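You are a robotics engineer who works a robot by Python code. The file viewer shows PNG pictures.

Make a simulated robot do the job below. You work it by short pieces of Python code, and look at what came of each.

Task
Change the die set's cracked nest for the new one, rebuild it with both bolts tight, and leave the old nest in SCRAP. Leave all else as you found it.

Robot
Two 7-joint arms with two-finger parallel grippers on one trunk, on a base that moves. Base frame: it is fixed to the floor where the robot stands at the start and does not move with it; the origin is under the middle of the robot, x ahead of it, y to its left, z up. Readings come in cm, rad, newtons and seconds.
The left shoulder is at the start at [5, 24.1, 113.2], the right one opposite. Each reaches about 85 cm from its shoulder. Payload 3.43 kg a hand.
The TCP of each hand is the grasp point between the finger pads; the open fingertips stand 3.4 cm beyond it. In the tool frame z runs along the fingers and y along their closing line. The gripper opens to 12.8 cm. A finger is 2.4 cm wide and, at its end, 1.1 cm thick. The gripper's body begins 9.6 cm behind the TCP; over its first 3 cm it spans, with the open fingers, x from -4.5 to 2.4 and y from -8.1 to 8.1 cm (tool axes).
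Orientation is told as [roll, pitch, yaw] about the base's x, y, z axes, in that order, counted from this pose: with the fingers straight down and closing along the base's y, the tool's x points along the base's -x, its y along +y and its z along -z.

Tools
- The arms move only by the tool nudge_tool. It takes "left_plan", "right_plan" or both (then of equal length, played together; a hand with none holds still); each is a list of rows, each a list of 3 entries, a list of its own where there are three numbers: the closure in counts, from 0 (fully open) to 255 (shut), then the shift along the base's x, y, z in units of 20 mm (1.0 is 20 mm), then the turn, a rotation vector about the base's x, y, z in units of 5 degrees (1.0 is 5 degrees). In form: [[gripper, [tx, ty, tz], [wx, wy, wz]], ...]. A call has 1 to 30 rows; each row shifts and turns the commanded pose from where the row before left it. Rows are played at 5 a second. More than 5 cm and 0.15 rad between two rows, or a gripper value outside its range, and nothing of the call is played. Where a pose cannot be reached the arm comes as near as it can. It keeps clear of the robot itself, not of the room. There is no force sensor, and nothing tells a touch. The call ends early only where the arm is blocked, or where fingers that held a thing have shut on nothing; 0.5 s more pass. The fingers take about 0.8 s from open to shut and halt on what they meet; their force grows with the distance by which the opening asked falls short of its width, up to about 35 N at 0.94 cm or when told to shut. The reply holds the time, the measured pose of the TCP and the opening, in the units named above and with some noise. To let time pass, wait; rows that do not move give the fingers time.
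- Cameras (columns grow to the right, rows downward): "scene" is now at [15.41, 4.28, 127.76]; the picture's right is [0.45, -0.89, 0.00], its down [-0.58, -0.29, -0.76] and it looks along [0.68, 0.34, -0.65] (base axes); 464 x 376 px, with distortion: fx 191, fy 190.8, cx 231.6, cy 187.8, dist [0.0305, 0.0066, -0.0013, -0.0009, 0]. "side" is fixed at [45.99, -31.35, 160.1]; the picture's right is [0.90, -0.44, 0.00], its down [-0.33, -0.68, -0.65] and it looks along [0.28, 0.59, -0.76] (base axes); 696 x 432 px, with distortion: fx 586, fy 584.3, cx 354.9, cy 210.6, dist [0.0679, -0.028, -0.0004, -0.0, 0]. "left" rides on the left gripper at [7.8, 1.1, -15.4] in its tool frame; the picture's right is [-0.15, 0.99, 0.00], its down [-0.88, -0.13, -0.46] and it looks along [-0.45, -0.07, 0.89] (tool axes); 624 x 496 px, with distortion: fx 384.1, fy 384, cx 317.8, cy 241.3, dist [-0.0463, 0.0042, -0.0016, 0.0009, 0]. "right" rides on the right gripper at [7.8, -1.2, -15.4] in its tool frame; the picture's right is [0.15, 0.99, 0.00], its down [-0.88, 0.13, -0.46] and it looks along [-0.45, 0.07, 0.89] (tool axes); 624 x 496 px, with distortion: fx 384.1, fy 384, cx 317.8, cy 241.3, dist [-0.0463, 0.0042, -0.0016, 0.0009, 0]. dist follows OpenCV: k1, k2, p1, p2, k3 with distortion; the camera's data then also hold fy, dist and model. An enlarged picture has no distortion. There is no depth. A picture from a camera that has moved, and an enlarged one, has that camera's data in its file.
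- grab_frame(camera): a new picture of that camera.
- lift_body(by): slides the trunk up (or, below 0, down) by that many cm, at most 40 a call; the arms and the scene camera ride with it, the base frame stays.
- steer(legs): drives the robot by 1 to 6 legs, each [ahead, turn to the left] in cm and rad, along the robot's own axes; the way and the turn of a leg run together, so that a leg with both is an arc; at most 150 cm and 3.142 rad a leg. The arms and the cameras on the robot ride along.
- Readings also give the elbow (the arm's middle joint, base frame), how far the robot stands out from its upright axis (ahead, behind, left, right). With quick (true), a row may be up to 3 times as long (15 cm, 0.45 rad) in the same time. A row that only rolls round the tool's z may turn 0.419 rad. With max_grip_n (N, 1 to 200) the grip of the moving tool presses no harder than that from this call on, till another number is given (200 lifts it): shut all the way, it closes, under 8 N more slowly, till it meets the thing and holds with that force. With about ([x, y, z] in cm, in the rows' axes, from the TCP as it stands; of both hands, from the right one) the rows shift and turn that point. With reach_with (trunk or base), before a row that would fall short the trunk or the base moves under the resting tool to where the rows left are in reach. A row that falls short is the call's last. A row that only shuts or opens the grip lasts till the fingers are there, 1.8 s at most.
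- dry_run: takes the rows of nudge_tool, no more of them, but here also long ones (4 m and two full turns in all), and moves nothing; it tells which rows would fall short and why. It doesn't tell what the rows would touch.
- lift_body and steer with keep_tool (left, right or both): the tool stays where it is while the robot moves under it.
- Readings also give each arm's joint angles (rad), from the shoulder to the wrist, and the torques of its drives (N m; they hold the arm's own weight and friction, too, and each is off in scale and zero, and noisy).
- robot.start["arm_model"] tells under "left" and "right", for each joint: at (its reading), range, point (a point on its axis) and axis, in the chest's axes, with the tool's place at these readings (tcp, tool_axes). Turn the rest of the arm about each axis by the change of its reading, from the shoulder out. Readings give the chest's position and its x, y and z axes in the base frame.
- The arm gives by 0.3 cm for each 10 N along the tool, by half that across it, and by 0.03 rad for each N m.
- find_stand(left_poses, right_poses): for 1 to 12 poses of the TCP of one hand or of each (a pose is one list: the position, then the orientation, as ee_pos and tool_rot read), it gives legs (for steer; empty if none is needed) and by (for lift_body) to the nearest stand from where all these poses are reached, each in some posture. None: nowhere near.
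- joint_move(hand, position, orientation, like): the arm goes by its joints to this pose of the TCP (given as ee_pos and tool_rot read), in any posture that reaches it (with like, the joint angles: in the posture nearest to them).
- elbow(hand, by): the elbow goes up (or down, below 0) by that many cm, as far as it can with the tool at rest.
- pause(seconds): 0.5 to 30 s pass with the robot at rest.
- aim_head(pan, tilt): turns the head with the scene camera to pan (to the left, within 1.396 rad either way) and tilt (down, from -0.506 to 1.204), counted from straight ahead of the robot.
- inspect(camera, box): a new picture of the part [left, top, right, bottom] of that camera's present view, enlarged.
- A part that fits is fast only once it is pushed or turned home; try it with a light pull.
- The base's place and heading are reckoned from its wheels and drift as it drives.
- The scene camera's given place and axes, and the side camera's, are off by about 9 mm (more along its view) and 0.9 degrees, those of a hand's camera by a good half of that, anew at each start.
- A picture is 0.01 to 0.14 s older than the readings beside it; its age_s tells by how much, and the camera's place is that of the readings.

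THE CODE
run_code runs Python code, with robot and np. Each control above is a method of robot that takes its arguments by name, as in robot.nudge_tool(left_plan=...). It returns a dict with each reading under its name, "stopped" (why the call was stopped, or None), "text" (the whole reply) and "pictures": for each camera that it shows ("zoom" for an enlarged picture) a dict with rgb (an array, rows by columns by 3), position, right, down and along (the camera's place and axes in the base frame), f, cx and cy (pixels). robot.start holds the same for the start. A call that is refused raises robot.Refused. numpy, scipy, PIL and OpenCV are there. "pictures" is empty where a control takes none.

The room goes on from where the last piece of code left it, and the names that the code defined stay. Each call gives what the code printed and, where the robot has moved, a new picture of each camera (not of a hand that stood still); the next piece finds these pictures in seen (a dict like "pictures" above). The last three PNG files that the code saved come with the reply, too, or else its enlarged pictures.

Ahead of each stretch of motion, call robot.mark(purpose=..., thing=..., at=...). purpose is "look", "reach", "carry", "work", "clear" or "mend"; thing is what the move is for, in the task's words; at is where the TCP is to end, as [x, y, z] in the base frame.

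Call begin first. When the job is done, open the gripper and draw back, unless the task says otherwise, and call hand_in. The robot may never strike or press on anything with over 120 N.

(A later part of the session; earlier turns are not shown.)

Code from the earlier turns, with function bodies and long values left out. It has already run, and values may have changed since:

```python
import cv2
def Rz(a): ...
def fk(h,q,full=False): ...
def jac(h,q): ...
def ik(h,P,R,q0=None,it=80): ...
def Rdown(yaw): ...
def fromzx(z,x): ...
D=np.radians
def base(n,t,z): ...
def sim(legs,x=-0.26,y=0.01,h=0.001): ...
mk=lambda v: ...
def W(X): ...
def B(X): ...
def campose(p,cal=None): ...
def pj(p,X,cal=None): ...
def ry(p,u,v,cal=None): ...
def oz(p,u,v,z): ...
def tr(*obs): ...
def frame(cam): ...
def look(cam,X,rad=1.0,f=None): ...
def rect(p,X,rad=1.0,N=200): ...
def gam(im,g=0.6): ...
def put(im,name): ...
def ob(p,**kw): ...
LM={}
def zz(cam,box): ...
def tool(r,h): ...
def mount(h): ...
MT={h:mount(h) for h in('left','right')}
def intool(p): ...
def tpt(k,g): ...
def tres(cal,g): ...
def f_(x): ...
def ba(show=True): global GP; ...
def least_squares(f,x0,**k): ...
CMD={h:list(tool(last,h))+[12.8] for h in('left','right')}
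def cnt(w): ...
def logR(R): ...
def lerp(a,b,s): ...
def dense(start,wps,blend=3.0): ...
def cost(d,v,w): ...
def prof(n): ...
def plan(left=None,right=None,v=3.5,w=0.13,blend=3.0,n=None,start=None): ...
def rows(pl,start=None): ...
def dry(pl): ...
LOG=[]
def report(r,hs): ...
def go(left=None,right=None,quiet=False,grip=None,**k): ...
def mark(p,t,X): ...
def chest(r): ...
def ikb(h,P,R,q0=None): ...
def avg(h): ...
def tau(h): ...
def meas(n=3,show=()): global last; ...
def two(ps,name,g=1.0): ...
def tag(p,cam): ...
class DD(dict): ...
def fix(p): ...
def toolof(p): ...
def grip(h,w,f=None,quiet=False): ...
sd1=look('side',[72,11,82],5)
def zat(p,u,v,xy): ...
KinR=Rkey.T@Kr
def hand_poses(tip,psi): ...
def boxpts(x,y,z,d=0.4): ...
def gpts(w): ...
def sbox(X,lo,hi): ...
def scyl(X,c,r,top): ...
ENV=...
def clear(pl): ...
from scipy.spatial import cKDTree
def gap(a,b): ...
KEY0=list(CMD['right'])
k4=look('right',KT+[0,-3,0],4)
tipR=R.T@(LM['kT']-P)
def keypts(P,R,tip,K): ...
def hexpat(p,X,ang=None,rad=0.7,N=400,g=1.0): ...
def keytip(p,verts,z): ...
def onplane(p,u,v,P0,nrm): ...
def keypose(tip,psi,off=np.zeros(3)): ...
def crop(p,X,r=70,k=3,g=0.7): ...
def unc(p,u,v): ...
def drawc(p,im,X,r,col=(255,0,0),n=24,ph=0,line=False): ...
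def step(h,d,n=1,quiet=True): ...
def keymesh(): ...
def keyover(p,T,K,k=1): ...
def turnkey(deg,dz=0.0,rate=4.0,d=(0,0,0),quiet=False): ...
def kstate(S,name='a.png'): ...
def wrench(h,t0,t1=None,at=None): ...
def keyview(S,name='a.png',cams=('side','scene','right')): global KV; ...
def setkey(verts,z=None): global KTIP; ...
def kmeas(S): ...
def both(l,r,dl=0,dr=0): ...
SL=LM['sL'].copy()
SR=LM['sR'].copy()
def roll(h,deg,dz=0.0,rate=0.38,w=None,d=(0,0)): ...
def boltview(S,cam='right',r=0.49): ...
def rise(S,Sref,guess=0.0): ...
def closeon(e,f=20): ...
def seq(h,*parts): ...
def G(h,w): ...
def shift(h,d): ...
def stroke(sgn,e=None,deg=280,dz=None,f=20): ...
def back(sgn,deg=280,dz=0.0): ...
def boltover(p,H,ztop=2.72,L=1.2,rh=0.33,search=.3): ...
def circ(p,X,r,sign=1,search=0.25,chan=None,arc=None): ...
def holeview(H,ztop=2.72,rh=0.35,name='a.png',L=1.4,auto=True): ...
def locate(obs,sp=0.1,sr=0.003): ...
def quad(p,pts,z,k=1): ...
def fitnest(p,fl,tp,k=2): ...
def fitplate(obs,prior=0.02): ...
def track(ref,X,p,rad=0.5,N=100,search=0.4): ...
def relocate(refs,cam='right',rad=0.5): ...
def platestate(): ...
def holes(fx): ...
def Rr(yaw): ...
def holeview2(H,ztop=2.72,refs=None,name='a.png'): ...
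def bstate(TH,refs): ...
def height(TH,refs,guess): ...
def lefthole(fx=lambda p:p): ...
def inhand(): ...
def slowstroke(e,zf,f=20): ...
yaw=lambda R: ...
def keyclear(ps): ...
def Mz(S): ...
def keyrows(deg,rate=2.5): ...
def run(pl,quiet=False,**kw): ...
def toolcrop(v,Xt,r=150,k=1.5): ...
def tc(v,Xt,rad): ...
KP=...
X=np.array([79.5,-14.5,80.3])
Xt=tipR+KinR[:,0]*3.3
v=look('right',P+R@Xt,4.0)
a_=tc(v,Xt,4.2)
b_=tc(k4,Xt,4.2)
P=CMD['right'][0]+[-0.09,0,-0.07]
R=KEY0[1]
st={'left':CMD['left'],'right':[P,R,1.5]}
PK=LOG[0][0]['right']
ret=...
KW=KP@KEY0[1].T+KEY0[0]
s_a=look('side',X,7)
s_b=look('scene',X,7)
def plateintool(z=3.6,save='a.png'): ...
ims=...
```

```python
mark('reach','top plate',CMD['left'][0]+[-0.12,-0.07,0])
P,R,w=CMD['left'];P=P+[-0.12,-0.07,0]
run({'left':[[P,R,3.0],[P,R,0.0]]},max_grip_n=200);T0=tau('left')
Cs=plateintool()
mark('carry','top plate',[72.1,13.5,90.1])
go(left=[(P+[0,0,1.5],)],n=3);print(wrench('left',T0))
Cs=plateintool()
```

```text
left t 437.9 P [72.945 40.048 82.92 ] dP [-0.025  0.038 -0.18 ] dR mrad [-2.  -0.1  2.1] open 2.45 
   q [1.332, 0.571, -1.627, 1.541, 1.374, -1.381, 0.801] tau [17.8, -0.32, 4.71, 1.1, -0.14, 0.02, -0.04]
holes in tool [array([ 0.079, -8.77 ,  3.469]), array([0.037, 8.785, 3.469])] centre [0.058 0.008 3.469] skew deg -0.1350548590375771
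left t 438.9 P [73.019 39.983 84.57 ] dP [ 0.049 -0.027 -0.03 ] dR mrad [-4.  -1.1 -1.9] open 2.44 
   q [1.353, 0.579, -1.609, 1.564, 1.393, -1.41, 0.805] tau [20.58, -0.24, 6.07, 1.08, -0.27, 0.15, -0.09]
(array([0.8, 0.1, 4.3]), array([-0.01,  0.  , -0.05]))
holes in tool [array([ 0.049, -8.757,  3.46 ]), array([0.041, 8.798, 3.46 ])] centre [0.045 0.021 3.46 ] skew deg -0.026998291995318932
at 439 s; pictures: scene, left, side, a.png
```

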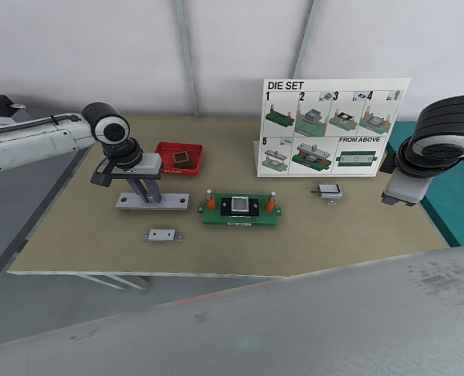

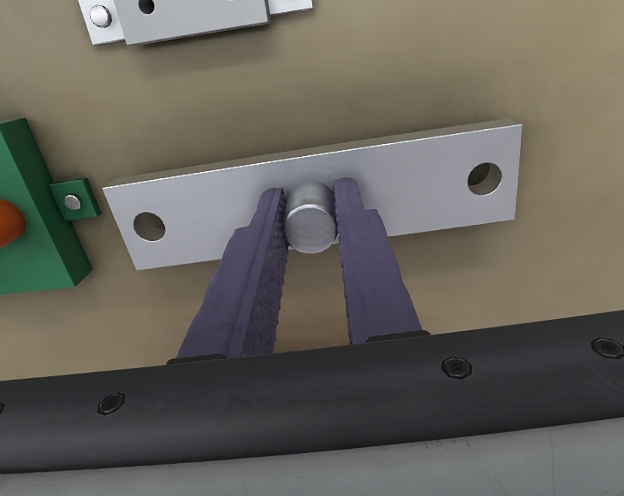

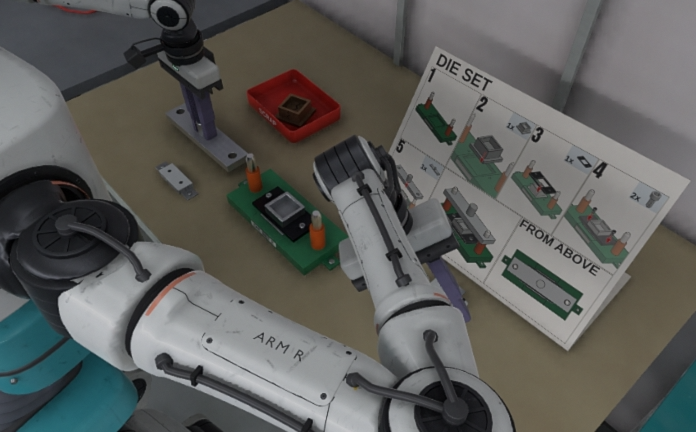

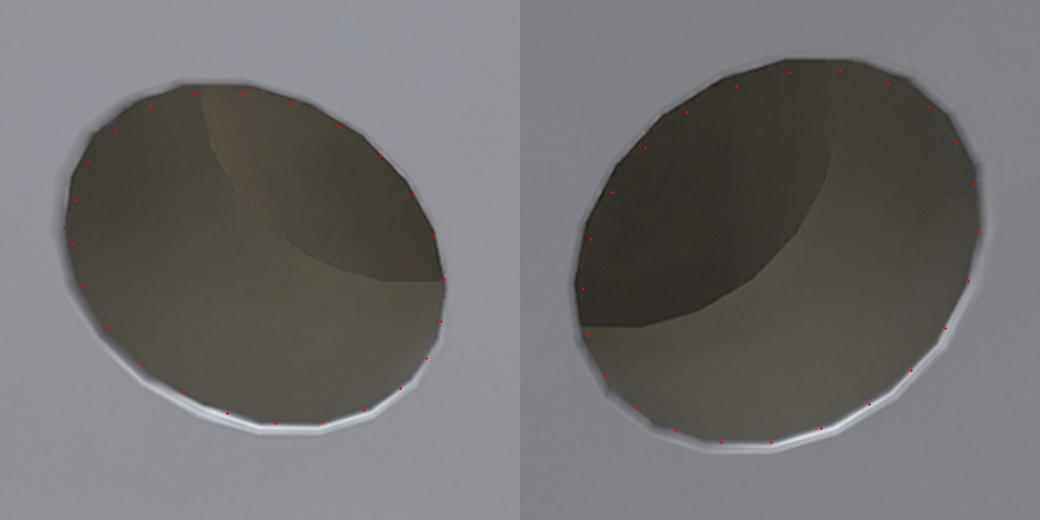

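```python
RT=Rdown(D(0.12));P=CMD['left'][0]
pl=plan(left=[(np.array([72.8,38.5,95.2]),CMD['left'][1],0.0),(np.array([72.09,13.57,95.2]),RT,0.0),(np.array([72.09,13.57,93.8]),RT,0.0)],blend=2.0,v=1.6)
PL=boxpts((-2.5,2.5),(-10.5,10.5),(3.46,4.9),0.5)
print(len(pl['left']),[min((round(float(ENV[k](PL@b[1].T+b[0]).min()),1),k) for k in ENV if k!='top') for b in pl['left']]);clear(pl);dry(pl);print(min(gap(p,CMD['right']) for p in pl['left']))
run(pl);T0=tau('left')
Cs=plateintool()
ims=[]
for nm in('pL','pR'):
    for cam,r_ in(('side',120),('scene',70)):
        ims.append(cv2.resize(crop(look(cam,LM[nm],1),LM[nm],r=r_,k=3),(380,380)))
put(np.hstack(ims),'b.png')
```

```text
26 [(2.0, 'table'), (2.8, 'table'), (4.0, 'table'), (5.4, 'postL'), (5.2, 'postL'), (5.3, 'postL'), (5.1, 'postL'), (4.7, 'postL'), (3.7, 'postL'), (2.5, 'postL'), (2.0, 'postL'), (2.0, 'postL'), (2.0, 'postL'), (2.0, 'postL'), (2.0, 'postL'), (2.0, 'postL'), (2.0, 'postL'), (2.0, 'postL'), (2.0, 'postL'), (2.0, 'postL'), (2.0, 'postL'), (2.0, 'postL'), (2.0, 'postL'), (1.8, 'postL'), (1.0, 'postL'), (0.6, 'postL')]
left {'table': 3.51, 'postL': 3.5, 'top': -1.01}
dry 26 every row is in reach
12.22
left t 444.3 P [72.084 13.62  93.7  ] dP [-0.006  0.05  -0.1  ] dR mrad [-2.  -5.   6.4] open 2.44 
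   q [1.506, -0.091, -1.552, 1.326, 1.497, -1.576, 1.206] tau [20.27, -1.13, 6.13, 0.07, -0.34, 0.11, -0.04]
holes in tool [array([ 0.026, -8.775,  3.496]), array([0.018, 8.78 , 3.496])] centre [0.022 0.002 3.496] skew deg -0.02704927544917262
at 444 s; pictures: scene, left, side, a.png, b.png
```

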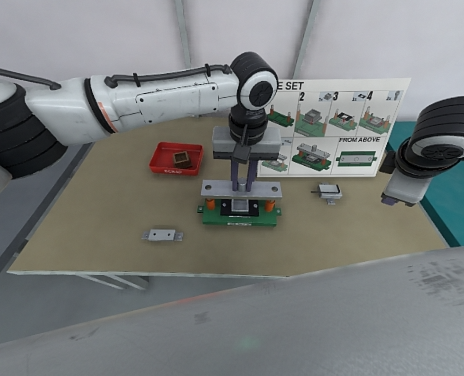

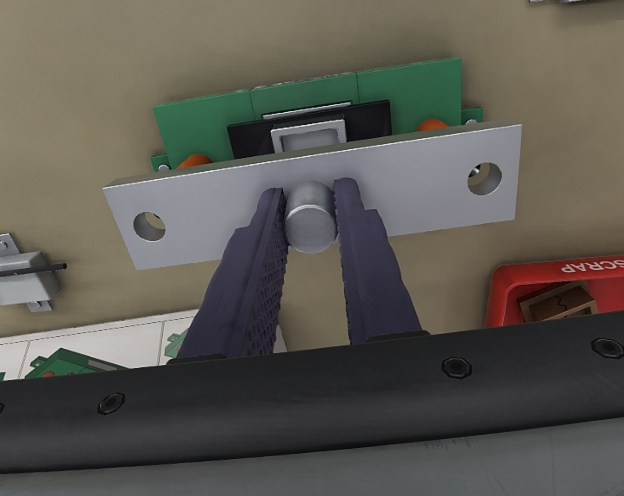

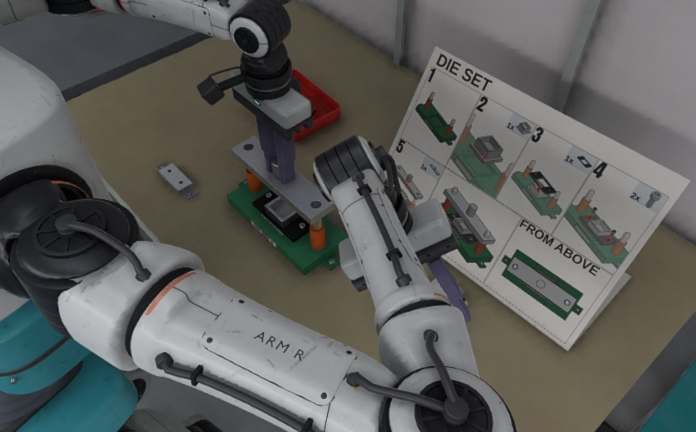

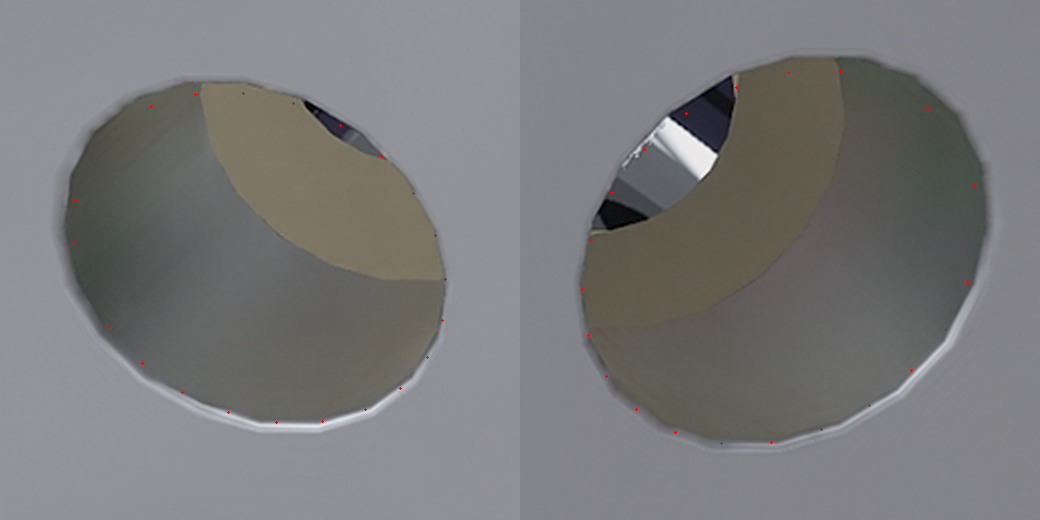

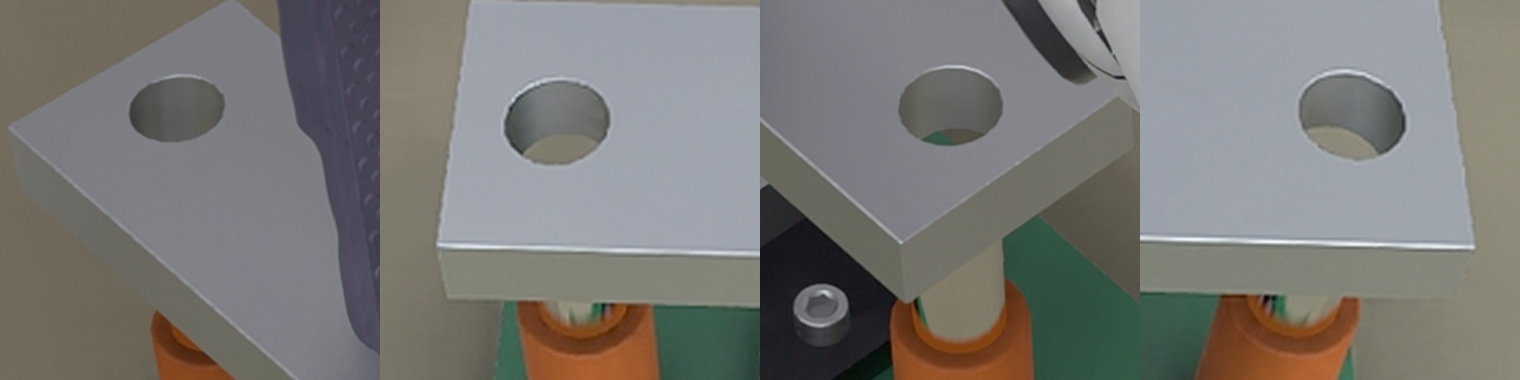

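```python
for nm in('pL','pR'):
    X=LM[nm].copy();X[2]=90.3;obs=[]
    for cam in('side','scene','left'):
        v=look(cam,X,1.6);C,sc=circ(v,X,0.85,sign=-1,search=0.4);obs.append((v,*pj(v,C)[0]));print(nm,cam,C-X,sc)
    Xt,e_=tr(*obs);print('  tri',Xt-X,e_)
vs=[look('left',LM[k],1) for k in('bFL','bFR')];ims=[]
for v,k in zip(vs,('bFL','bFR')):
    im=crop(v,LM[k],r=50,k=4,g=.7);drawc(v,im,LM[k],0.1);ims.append(im)
put(np.hstack(ims),'a.png')
```

```text
pL side [0.067 0.1   0.   ] 4.9
pL scene [0.061 0.05  0.   ] 6.5
pL left [-0.072  0.033  0.   ] 5.4
  tri [-0.034  0.013  0.094] [0.049, 0.031, 0.07]
pR side [0.206 0.106 0.   ] 5.4
pR scene [0.189 0.028 0.   ] 6.1
pR left [0.056 0.    0.   ] 6.1
  tri [0.096 0.041 0.096] [0.055, 0.025, 0.073]
at 444 s; pictures: a.png
```

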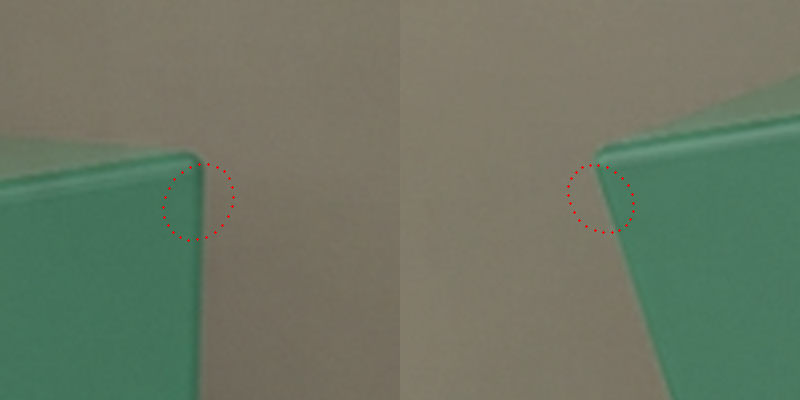

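```python
P,R,w=CMD['left'];R2=Rz(D(-0.38))@R;P2=P+[-0.09,-0.04,0]
run({'left':[[P2-[0,0,0.3],R2,0.0],[P2-[0,0,0.65],R2,0.0],[P2-[0,0,0.9],R2,0.0]]});print(wrench('left',T0))
def holes():
    z=CMD['left'][0][2]-3.5;ims=[]
    for nm in('pL','pR'):
        X=LM[nm].copy();X[2]=z;obs=[]
        for cam in('side','scene','left'):
            v=look(cam,X,2.2);C,sc=circ(v,X,0.85,sign=-1,search=0.4);print(nm,cam,np.round((C-X)[:2],2),sc,end=' | ')
            o,Rc,_=campose(v);r=int(2.0*v['f']/((X-o)@Rc[:,2]));ims.append(cv2.resize(crop(v,X,r=r,k=2),(380,380)))
        print()
    put(np.vstack([np.hstack(ims[:3]),np.hstack(ims[3:])]),'a.png')
holes()
```

```text
left t 445.2 P [72.203 13.459 92.97 ] dP [ 0.203 -0.071  0.07 ] dR mrad [-3.  -4.   5.1] open 2.44 
   q [1.491, -0.093, -1.562, 1.323, 1.485, -1.564, 1.196] tau [19.69, -0.03, 6.08, 0.96, -0.39, 0.17, -0.12]
(array([ 0. , -0.1, -0.5]), array([-0.01, -0.03, -0.09]))
pL side [0.13 0.04] 5.1 | pL scene [ 0.13 -0.01] 6.2 | pL left [ 0.07 -0.08] 3.3 | 
pR side [0.12 0.04] 5.5 | pR scene [ 0.12 -0.04] 6.1 | pR left [ 0.07 -0.13] 4.2 |
at 445 s; pictures: scene, left, side, a.png
```

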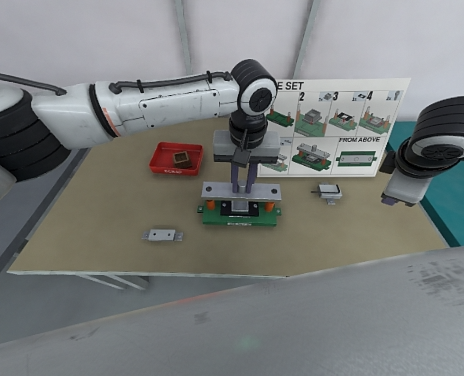

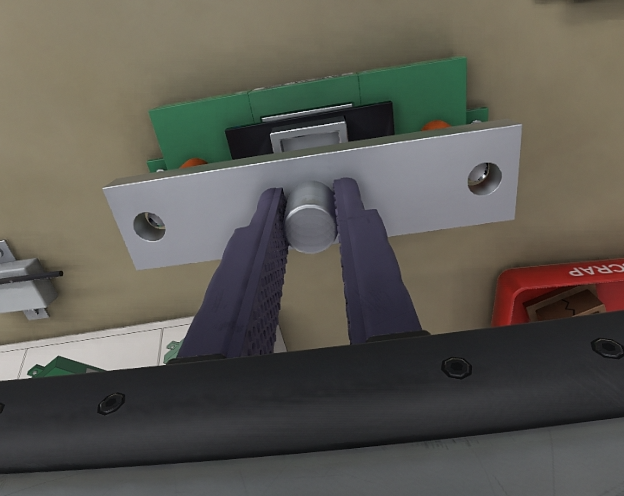

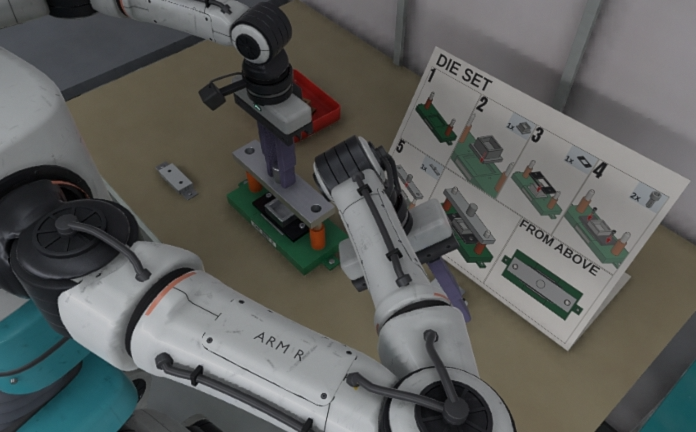

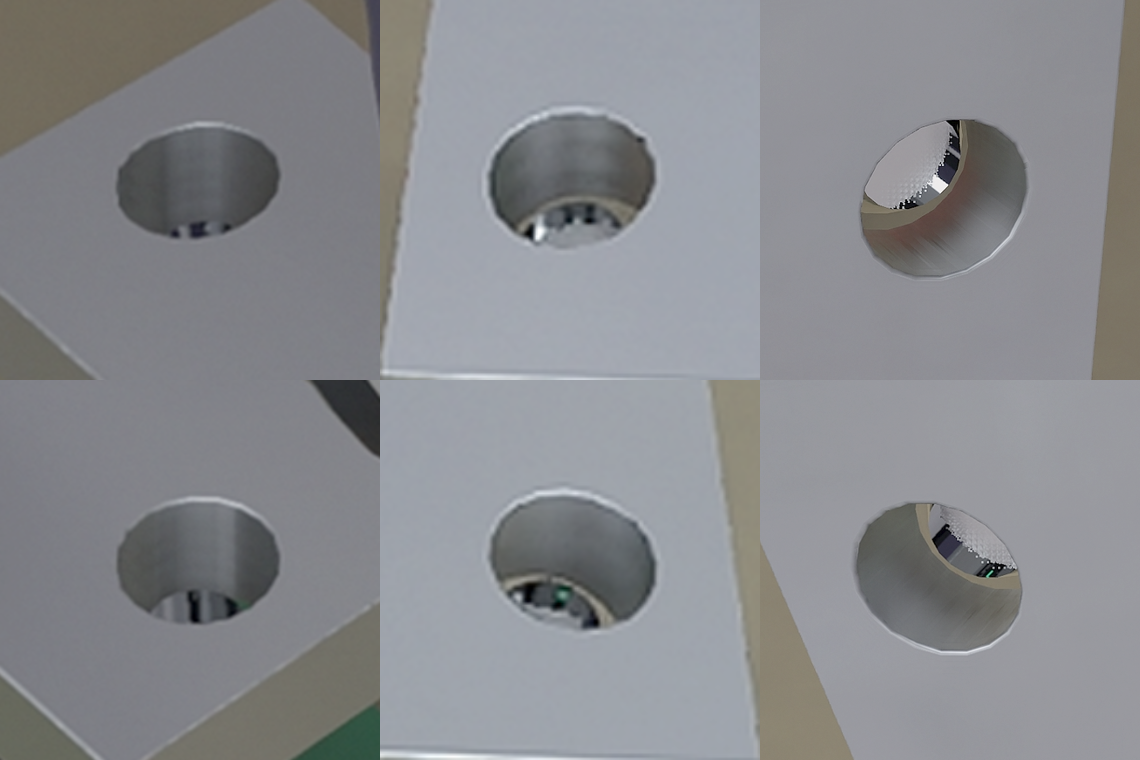

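```python
P,R,w=CMD['left'];P2=P+[-0.07,0.02,0]
run({'left':[[P2-[0,0,z],R,0.0] for z in (0.25,0.6,1.0,1.4,1.7)]});F,M=wrench('left',T0);print(F,M)
if F[2]>-6:
    go(left=[(np.r_[P2[:2],90.05],)],n=4);print(wrench('left',T0))
holes();Cs=plateintool(save='b.png')
```

```text
left t 446.5 P [72.103 13.719 91.06 ] dP [ 0.173  0.169 -0.14 ] dR mrad [-3.  -4.   5.1] open 2.44 
   q [1.461, -0.091, -1.581, 1.323, 1.461, -1.539, 1.196] tau [19.84, -1.96, 6.11, 0.62, -0.07, 0.0, -0.16]
[-1.3 -0.1  0.2] [ 0.01 -0.01 -0.12]
left t 447.6 P [72.053 13.619 90.03 ] dP [ 0.123  0.069 -0.02 ] dR mrad [-3.  -3.   5.1] open 2.44 
   q [1.44, -0.093, -1.595, 1.316, 1.445, -1.524, 1.192] tau [19.75, -2.11, 5.73, 1.62, -0.17, 0.09, -0.03]
(array([-1.3, -0.5, -0.9]), array([ 0.04, -0.07, -0.01]))
pL side [0.01 0.06] 2.4 | pL scene [-0.01  0.08] 3.4 | pL left [-0.03  0.03] 4.1 | 
pR side [0.   0.07] 2.7 | pR scene [-0.02  0.06] 4.5 | pR left [-0.06  0.01] 5.6 | 
holes in tool [array([ 0.08 , -8.779,  3.487]), array([0.08 , 8.776, 3.487])] centre [ 0.08  -0.001  3.487] skew deg 0.0
at 448 s; pictures: scene, left, side, a.png, b.png
```

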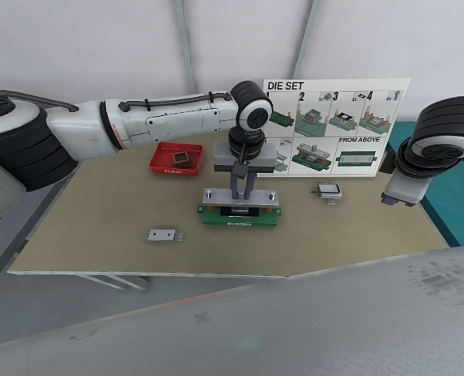

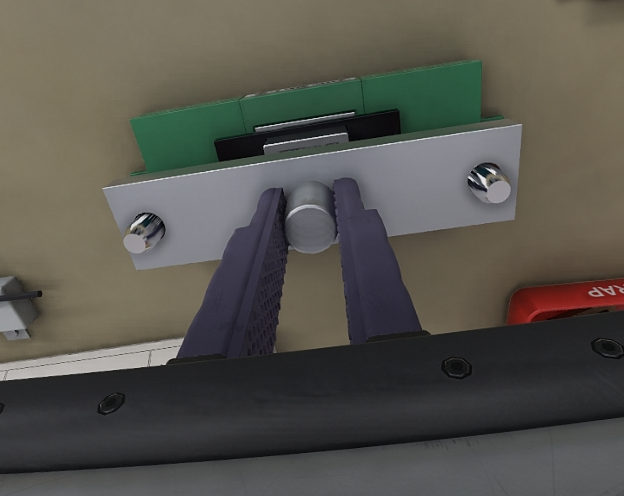

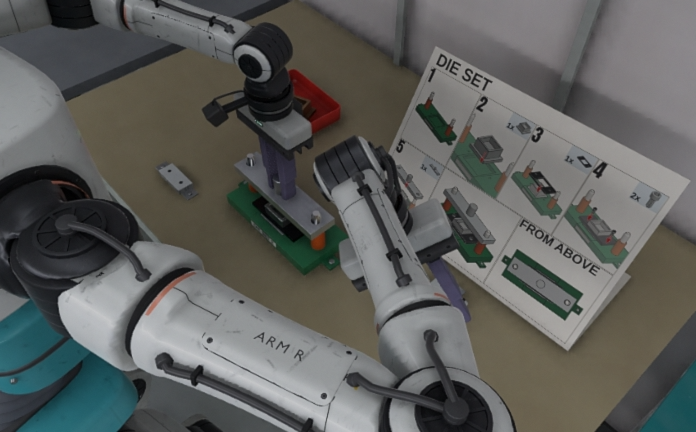

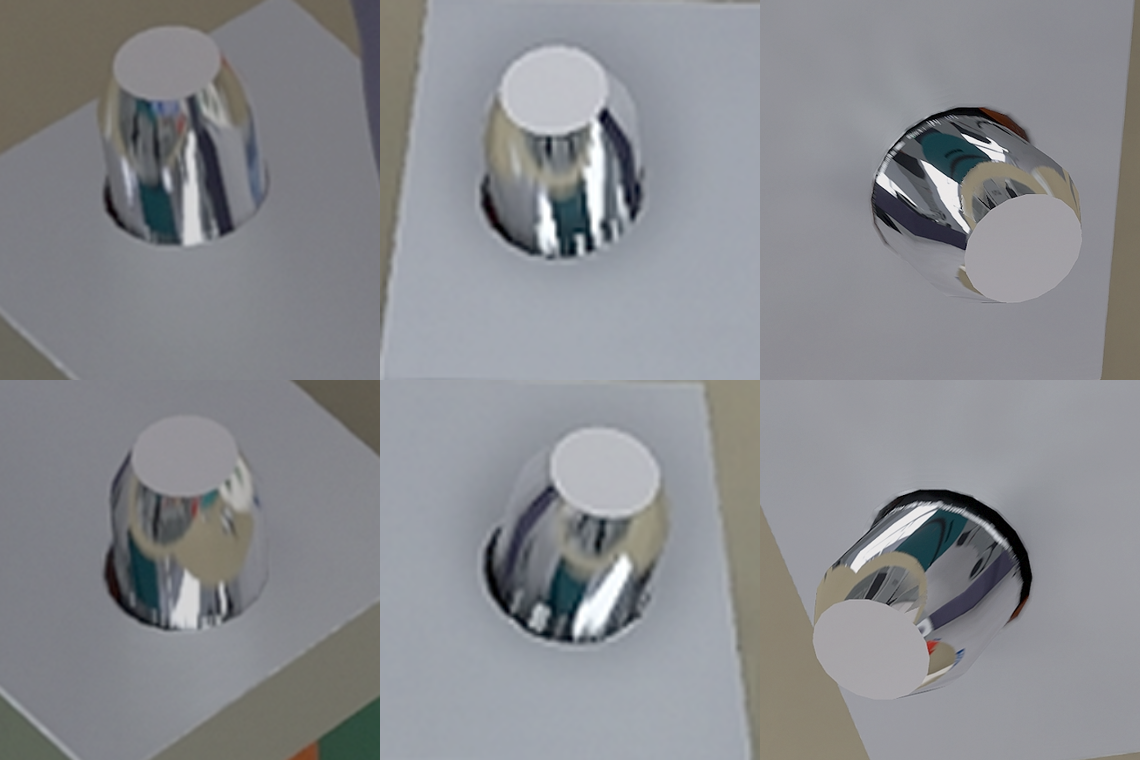

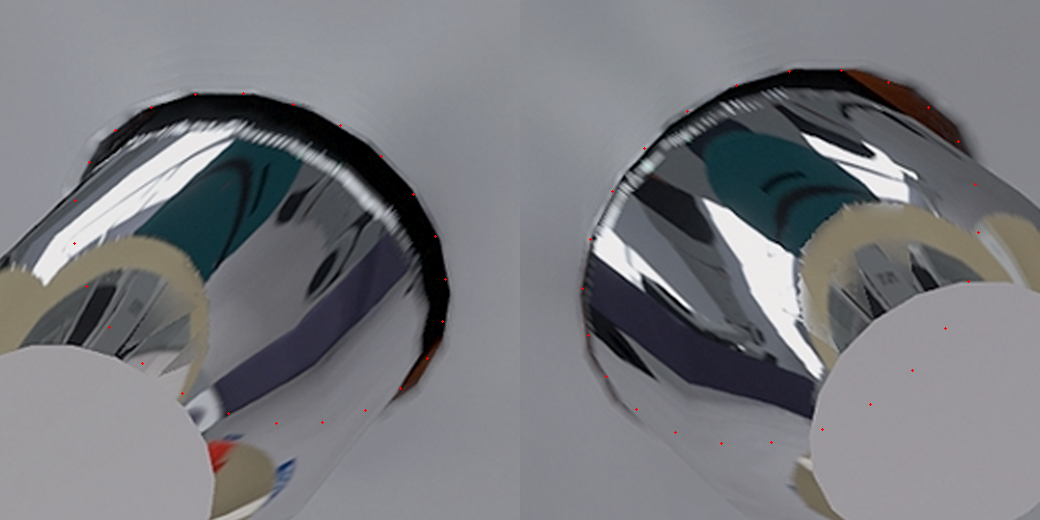

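```python
step('left',[0.02,-0.03,-0.32],n=2,quiet=False);print(wrench('left',T0))
ims=[]
for k in('tFL','tFR','tBR'):
    for cam in('side','scene'):
        v=look(cam,LM[k],1);im=crop(v,LM[k],r=40,k=3);drawc(v,im,LM[k],0.15);ims.append(im)
put(np.hstack(ims),'a.png')
```

```text
left t 448.2 P [72.07  13.572 90.03 ] dP [0.12  0.052 0.3  ] dR mrad [-3.  -4.   3.1] open 2.44 
   q [1.44, -0.096, -1.595, 1.311, 1.443, -1.524, 1.19] tau [16.71, -1.01, 4.62, 0.76, -0.31, 0.31, -0.15]
(array([-0.1, -1. , -6.4]), array([ 0.  , -0.03, -0.12]))
at 448 s; pictures: scene, side, a.png
```

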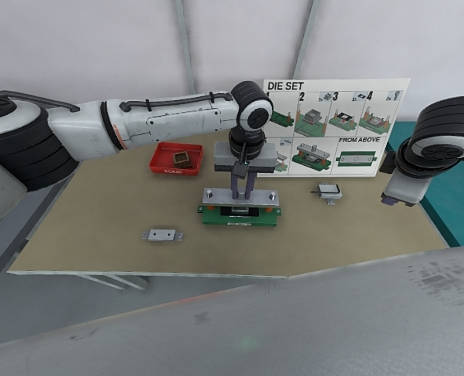

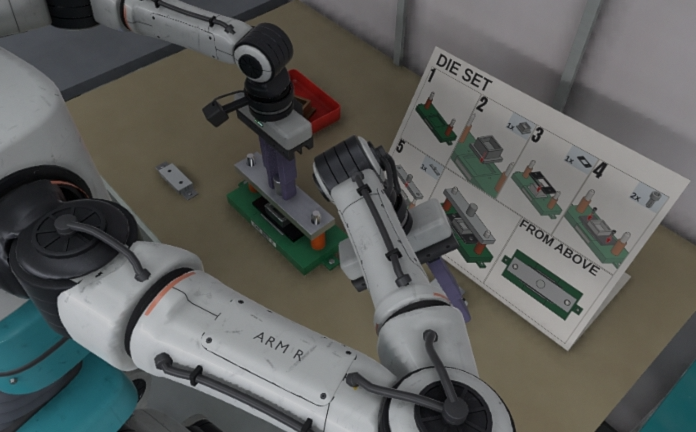

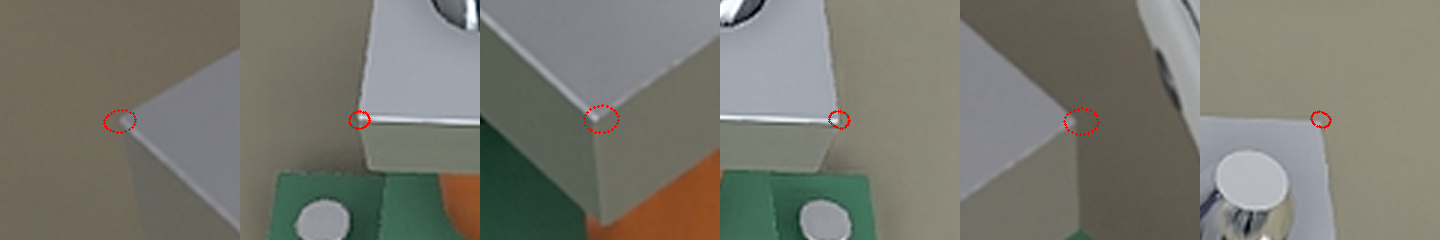

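```python
step('left',[0,0,-0.3],n=1,quiet=False);print(wrench('left',T0))
P,R,w=CMD['left'];P=np.r_[P[:2],90.0]
END=np.array([64,44,101.0])
mark('clear','top plate',END)
st={'left':[P,R,4.5],'right':CMD['right']}
pl={'left':[[P,R,0.0],[P,R,4.5]]+plan(left=[(P+[0,0,8],R,4.5),(END,Rdown(D(10)),10.0)],start=st,blend=2.0)['left']}
clear(pl);dry(pl);print([np.round(p[0],1).tolist() for p in pl['left']])
run(pl)
X=np.array([72,13.5,83.0])
put(np.hstack([cv2.resize(look('side',X,10)['rgb'],(773,480)),cv2.resize(look('scene',X,12)['rgb'],(586,480))]),'a.png')
put(np.hstack([robot.inspect(camera='side',box=[225,60,365,147])['pictures']['zoom']['rgb'][:430],cv2.resize(robot.inspect(camera='scene',box=[140,130,214,190])['pictures']['zoom']['rgb'],(530,430))]),'b.png')
put(np.hstack([robot.start['pictures']['side']['rgb'],frame('side')['rgb']]),'c.png')
```

```text
left t 448.9 P [72.089 13.567 90.03 ] dP [0.139 0.047 0.6  ] dR mrad [-2.  -1.   4.1] open 2.44 
   q [1.438, -0.098, -1.593, 1.302, 1.447, -1.527, 1.183] tau [13.39, -1.77, 3.0, 1.38, 0.12, 0.24, -0.03]
(array([ -2.1,  -1.6, -12.2]), array([ 0.02, -0.05, -0.01]))
left {}
dry 17 every row is in reach
[[72.0, 13.5, 90.0], [72.0, 13.5, 90.0], [72.0, 13.5, 90.8], [72.0, 13.5, 92.4], [72.0, 13.5, 94.9], [71.7, 14.3, 97.8], [70.9, 17.4, 98.4], [70.1, 20.5, 98.7], [69.3, 23.7, 99.0], [68.5, 26.8, 99.3], [67.7, 29.9, 99.6], [66.9, 33.1, 99.9], [66.0, 36.2, 100.2], [65.2, 39.3, 100.5], [64.6, 41.7, 100.8], [64.2, 43.2, 100.9], [64.0, 44.0, 101.0]]
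left t 453.0 P [ 63.929  43.995 100.98 ] dP [-0.071 -0.005 -0.02 ] dR mrad [ 0.1 -6.1  3. ] open 9.81 
   q [1.592, 0.897, -1.408, 2.0, 1.653, -1.723, 1.07] tau [15.68, -0.83, 4.44, -0.32, -0.38, 0.01, 0.01]
at 453 s; pictures: scene, left, side, a.png, b.png, c.png
```

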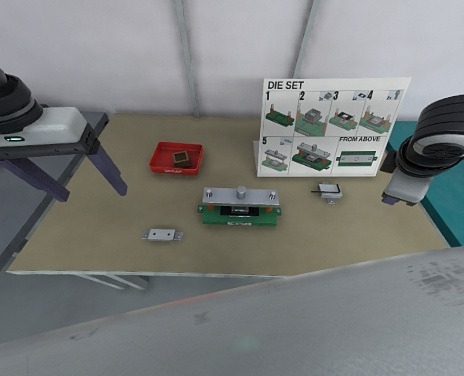

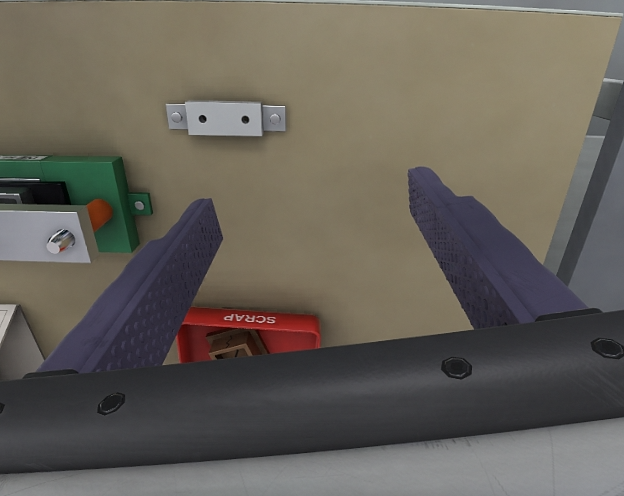

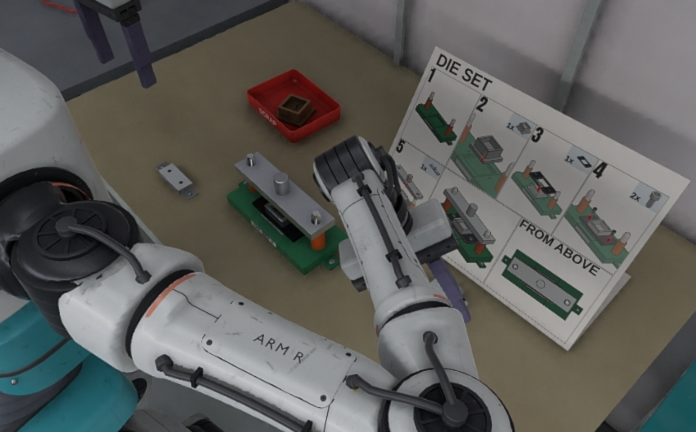

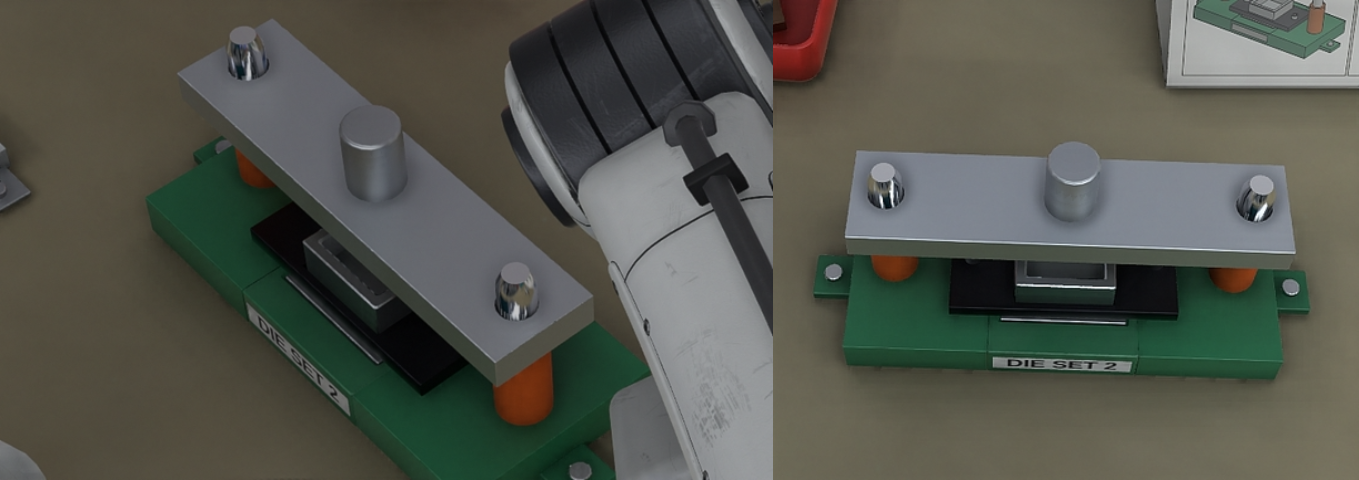

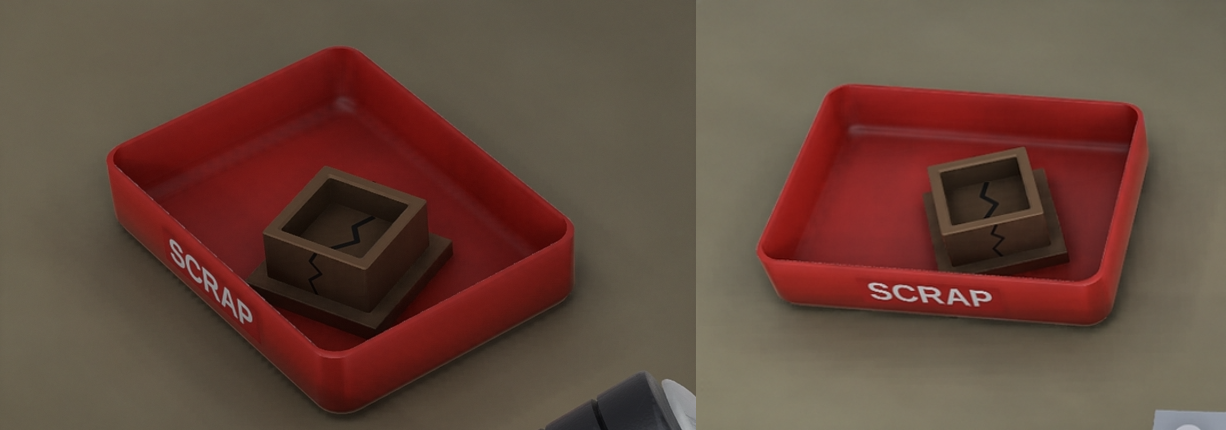

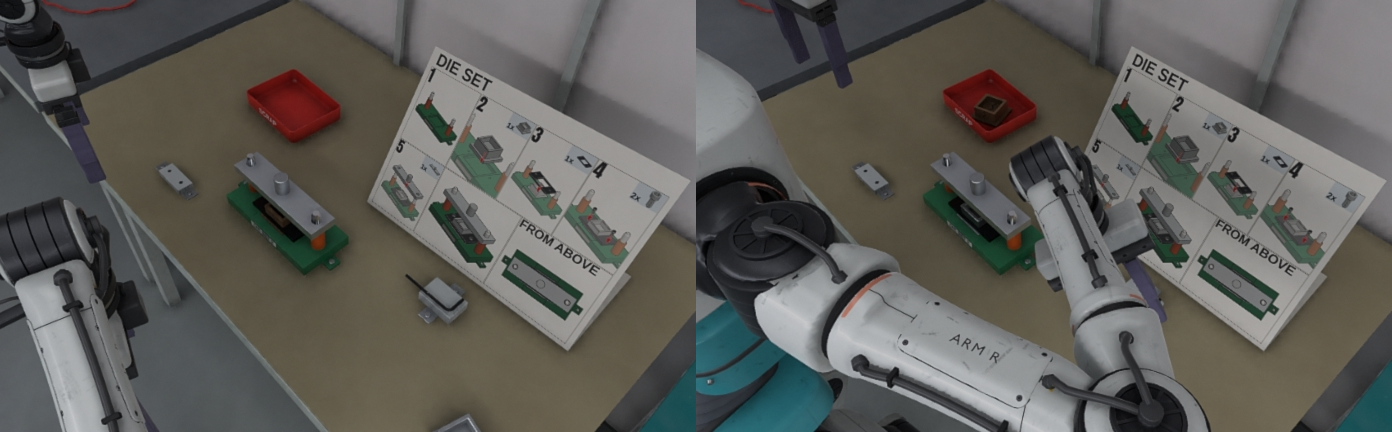

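Request:
hand_in()

```text
Handed in.
```

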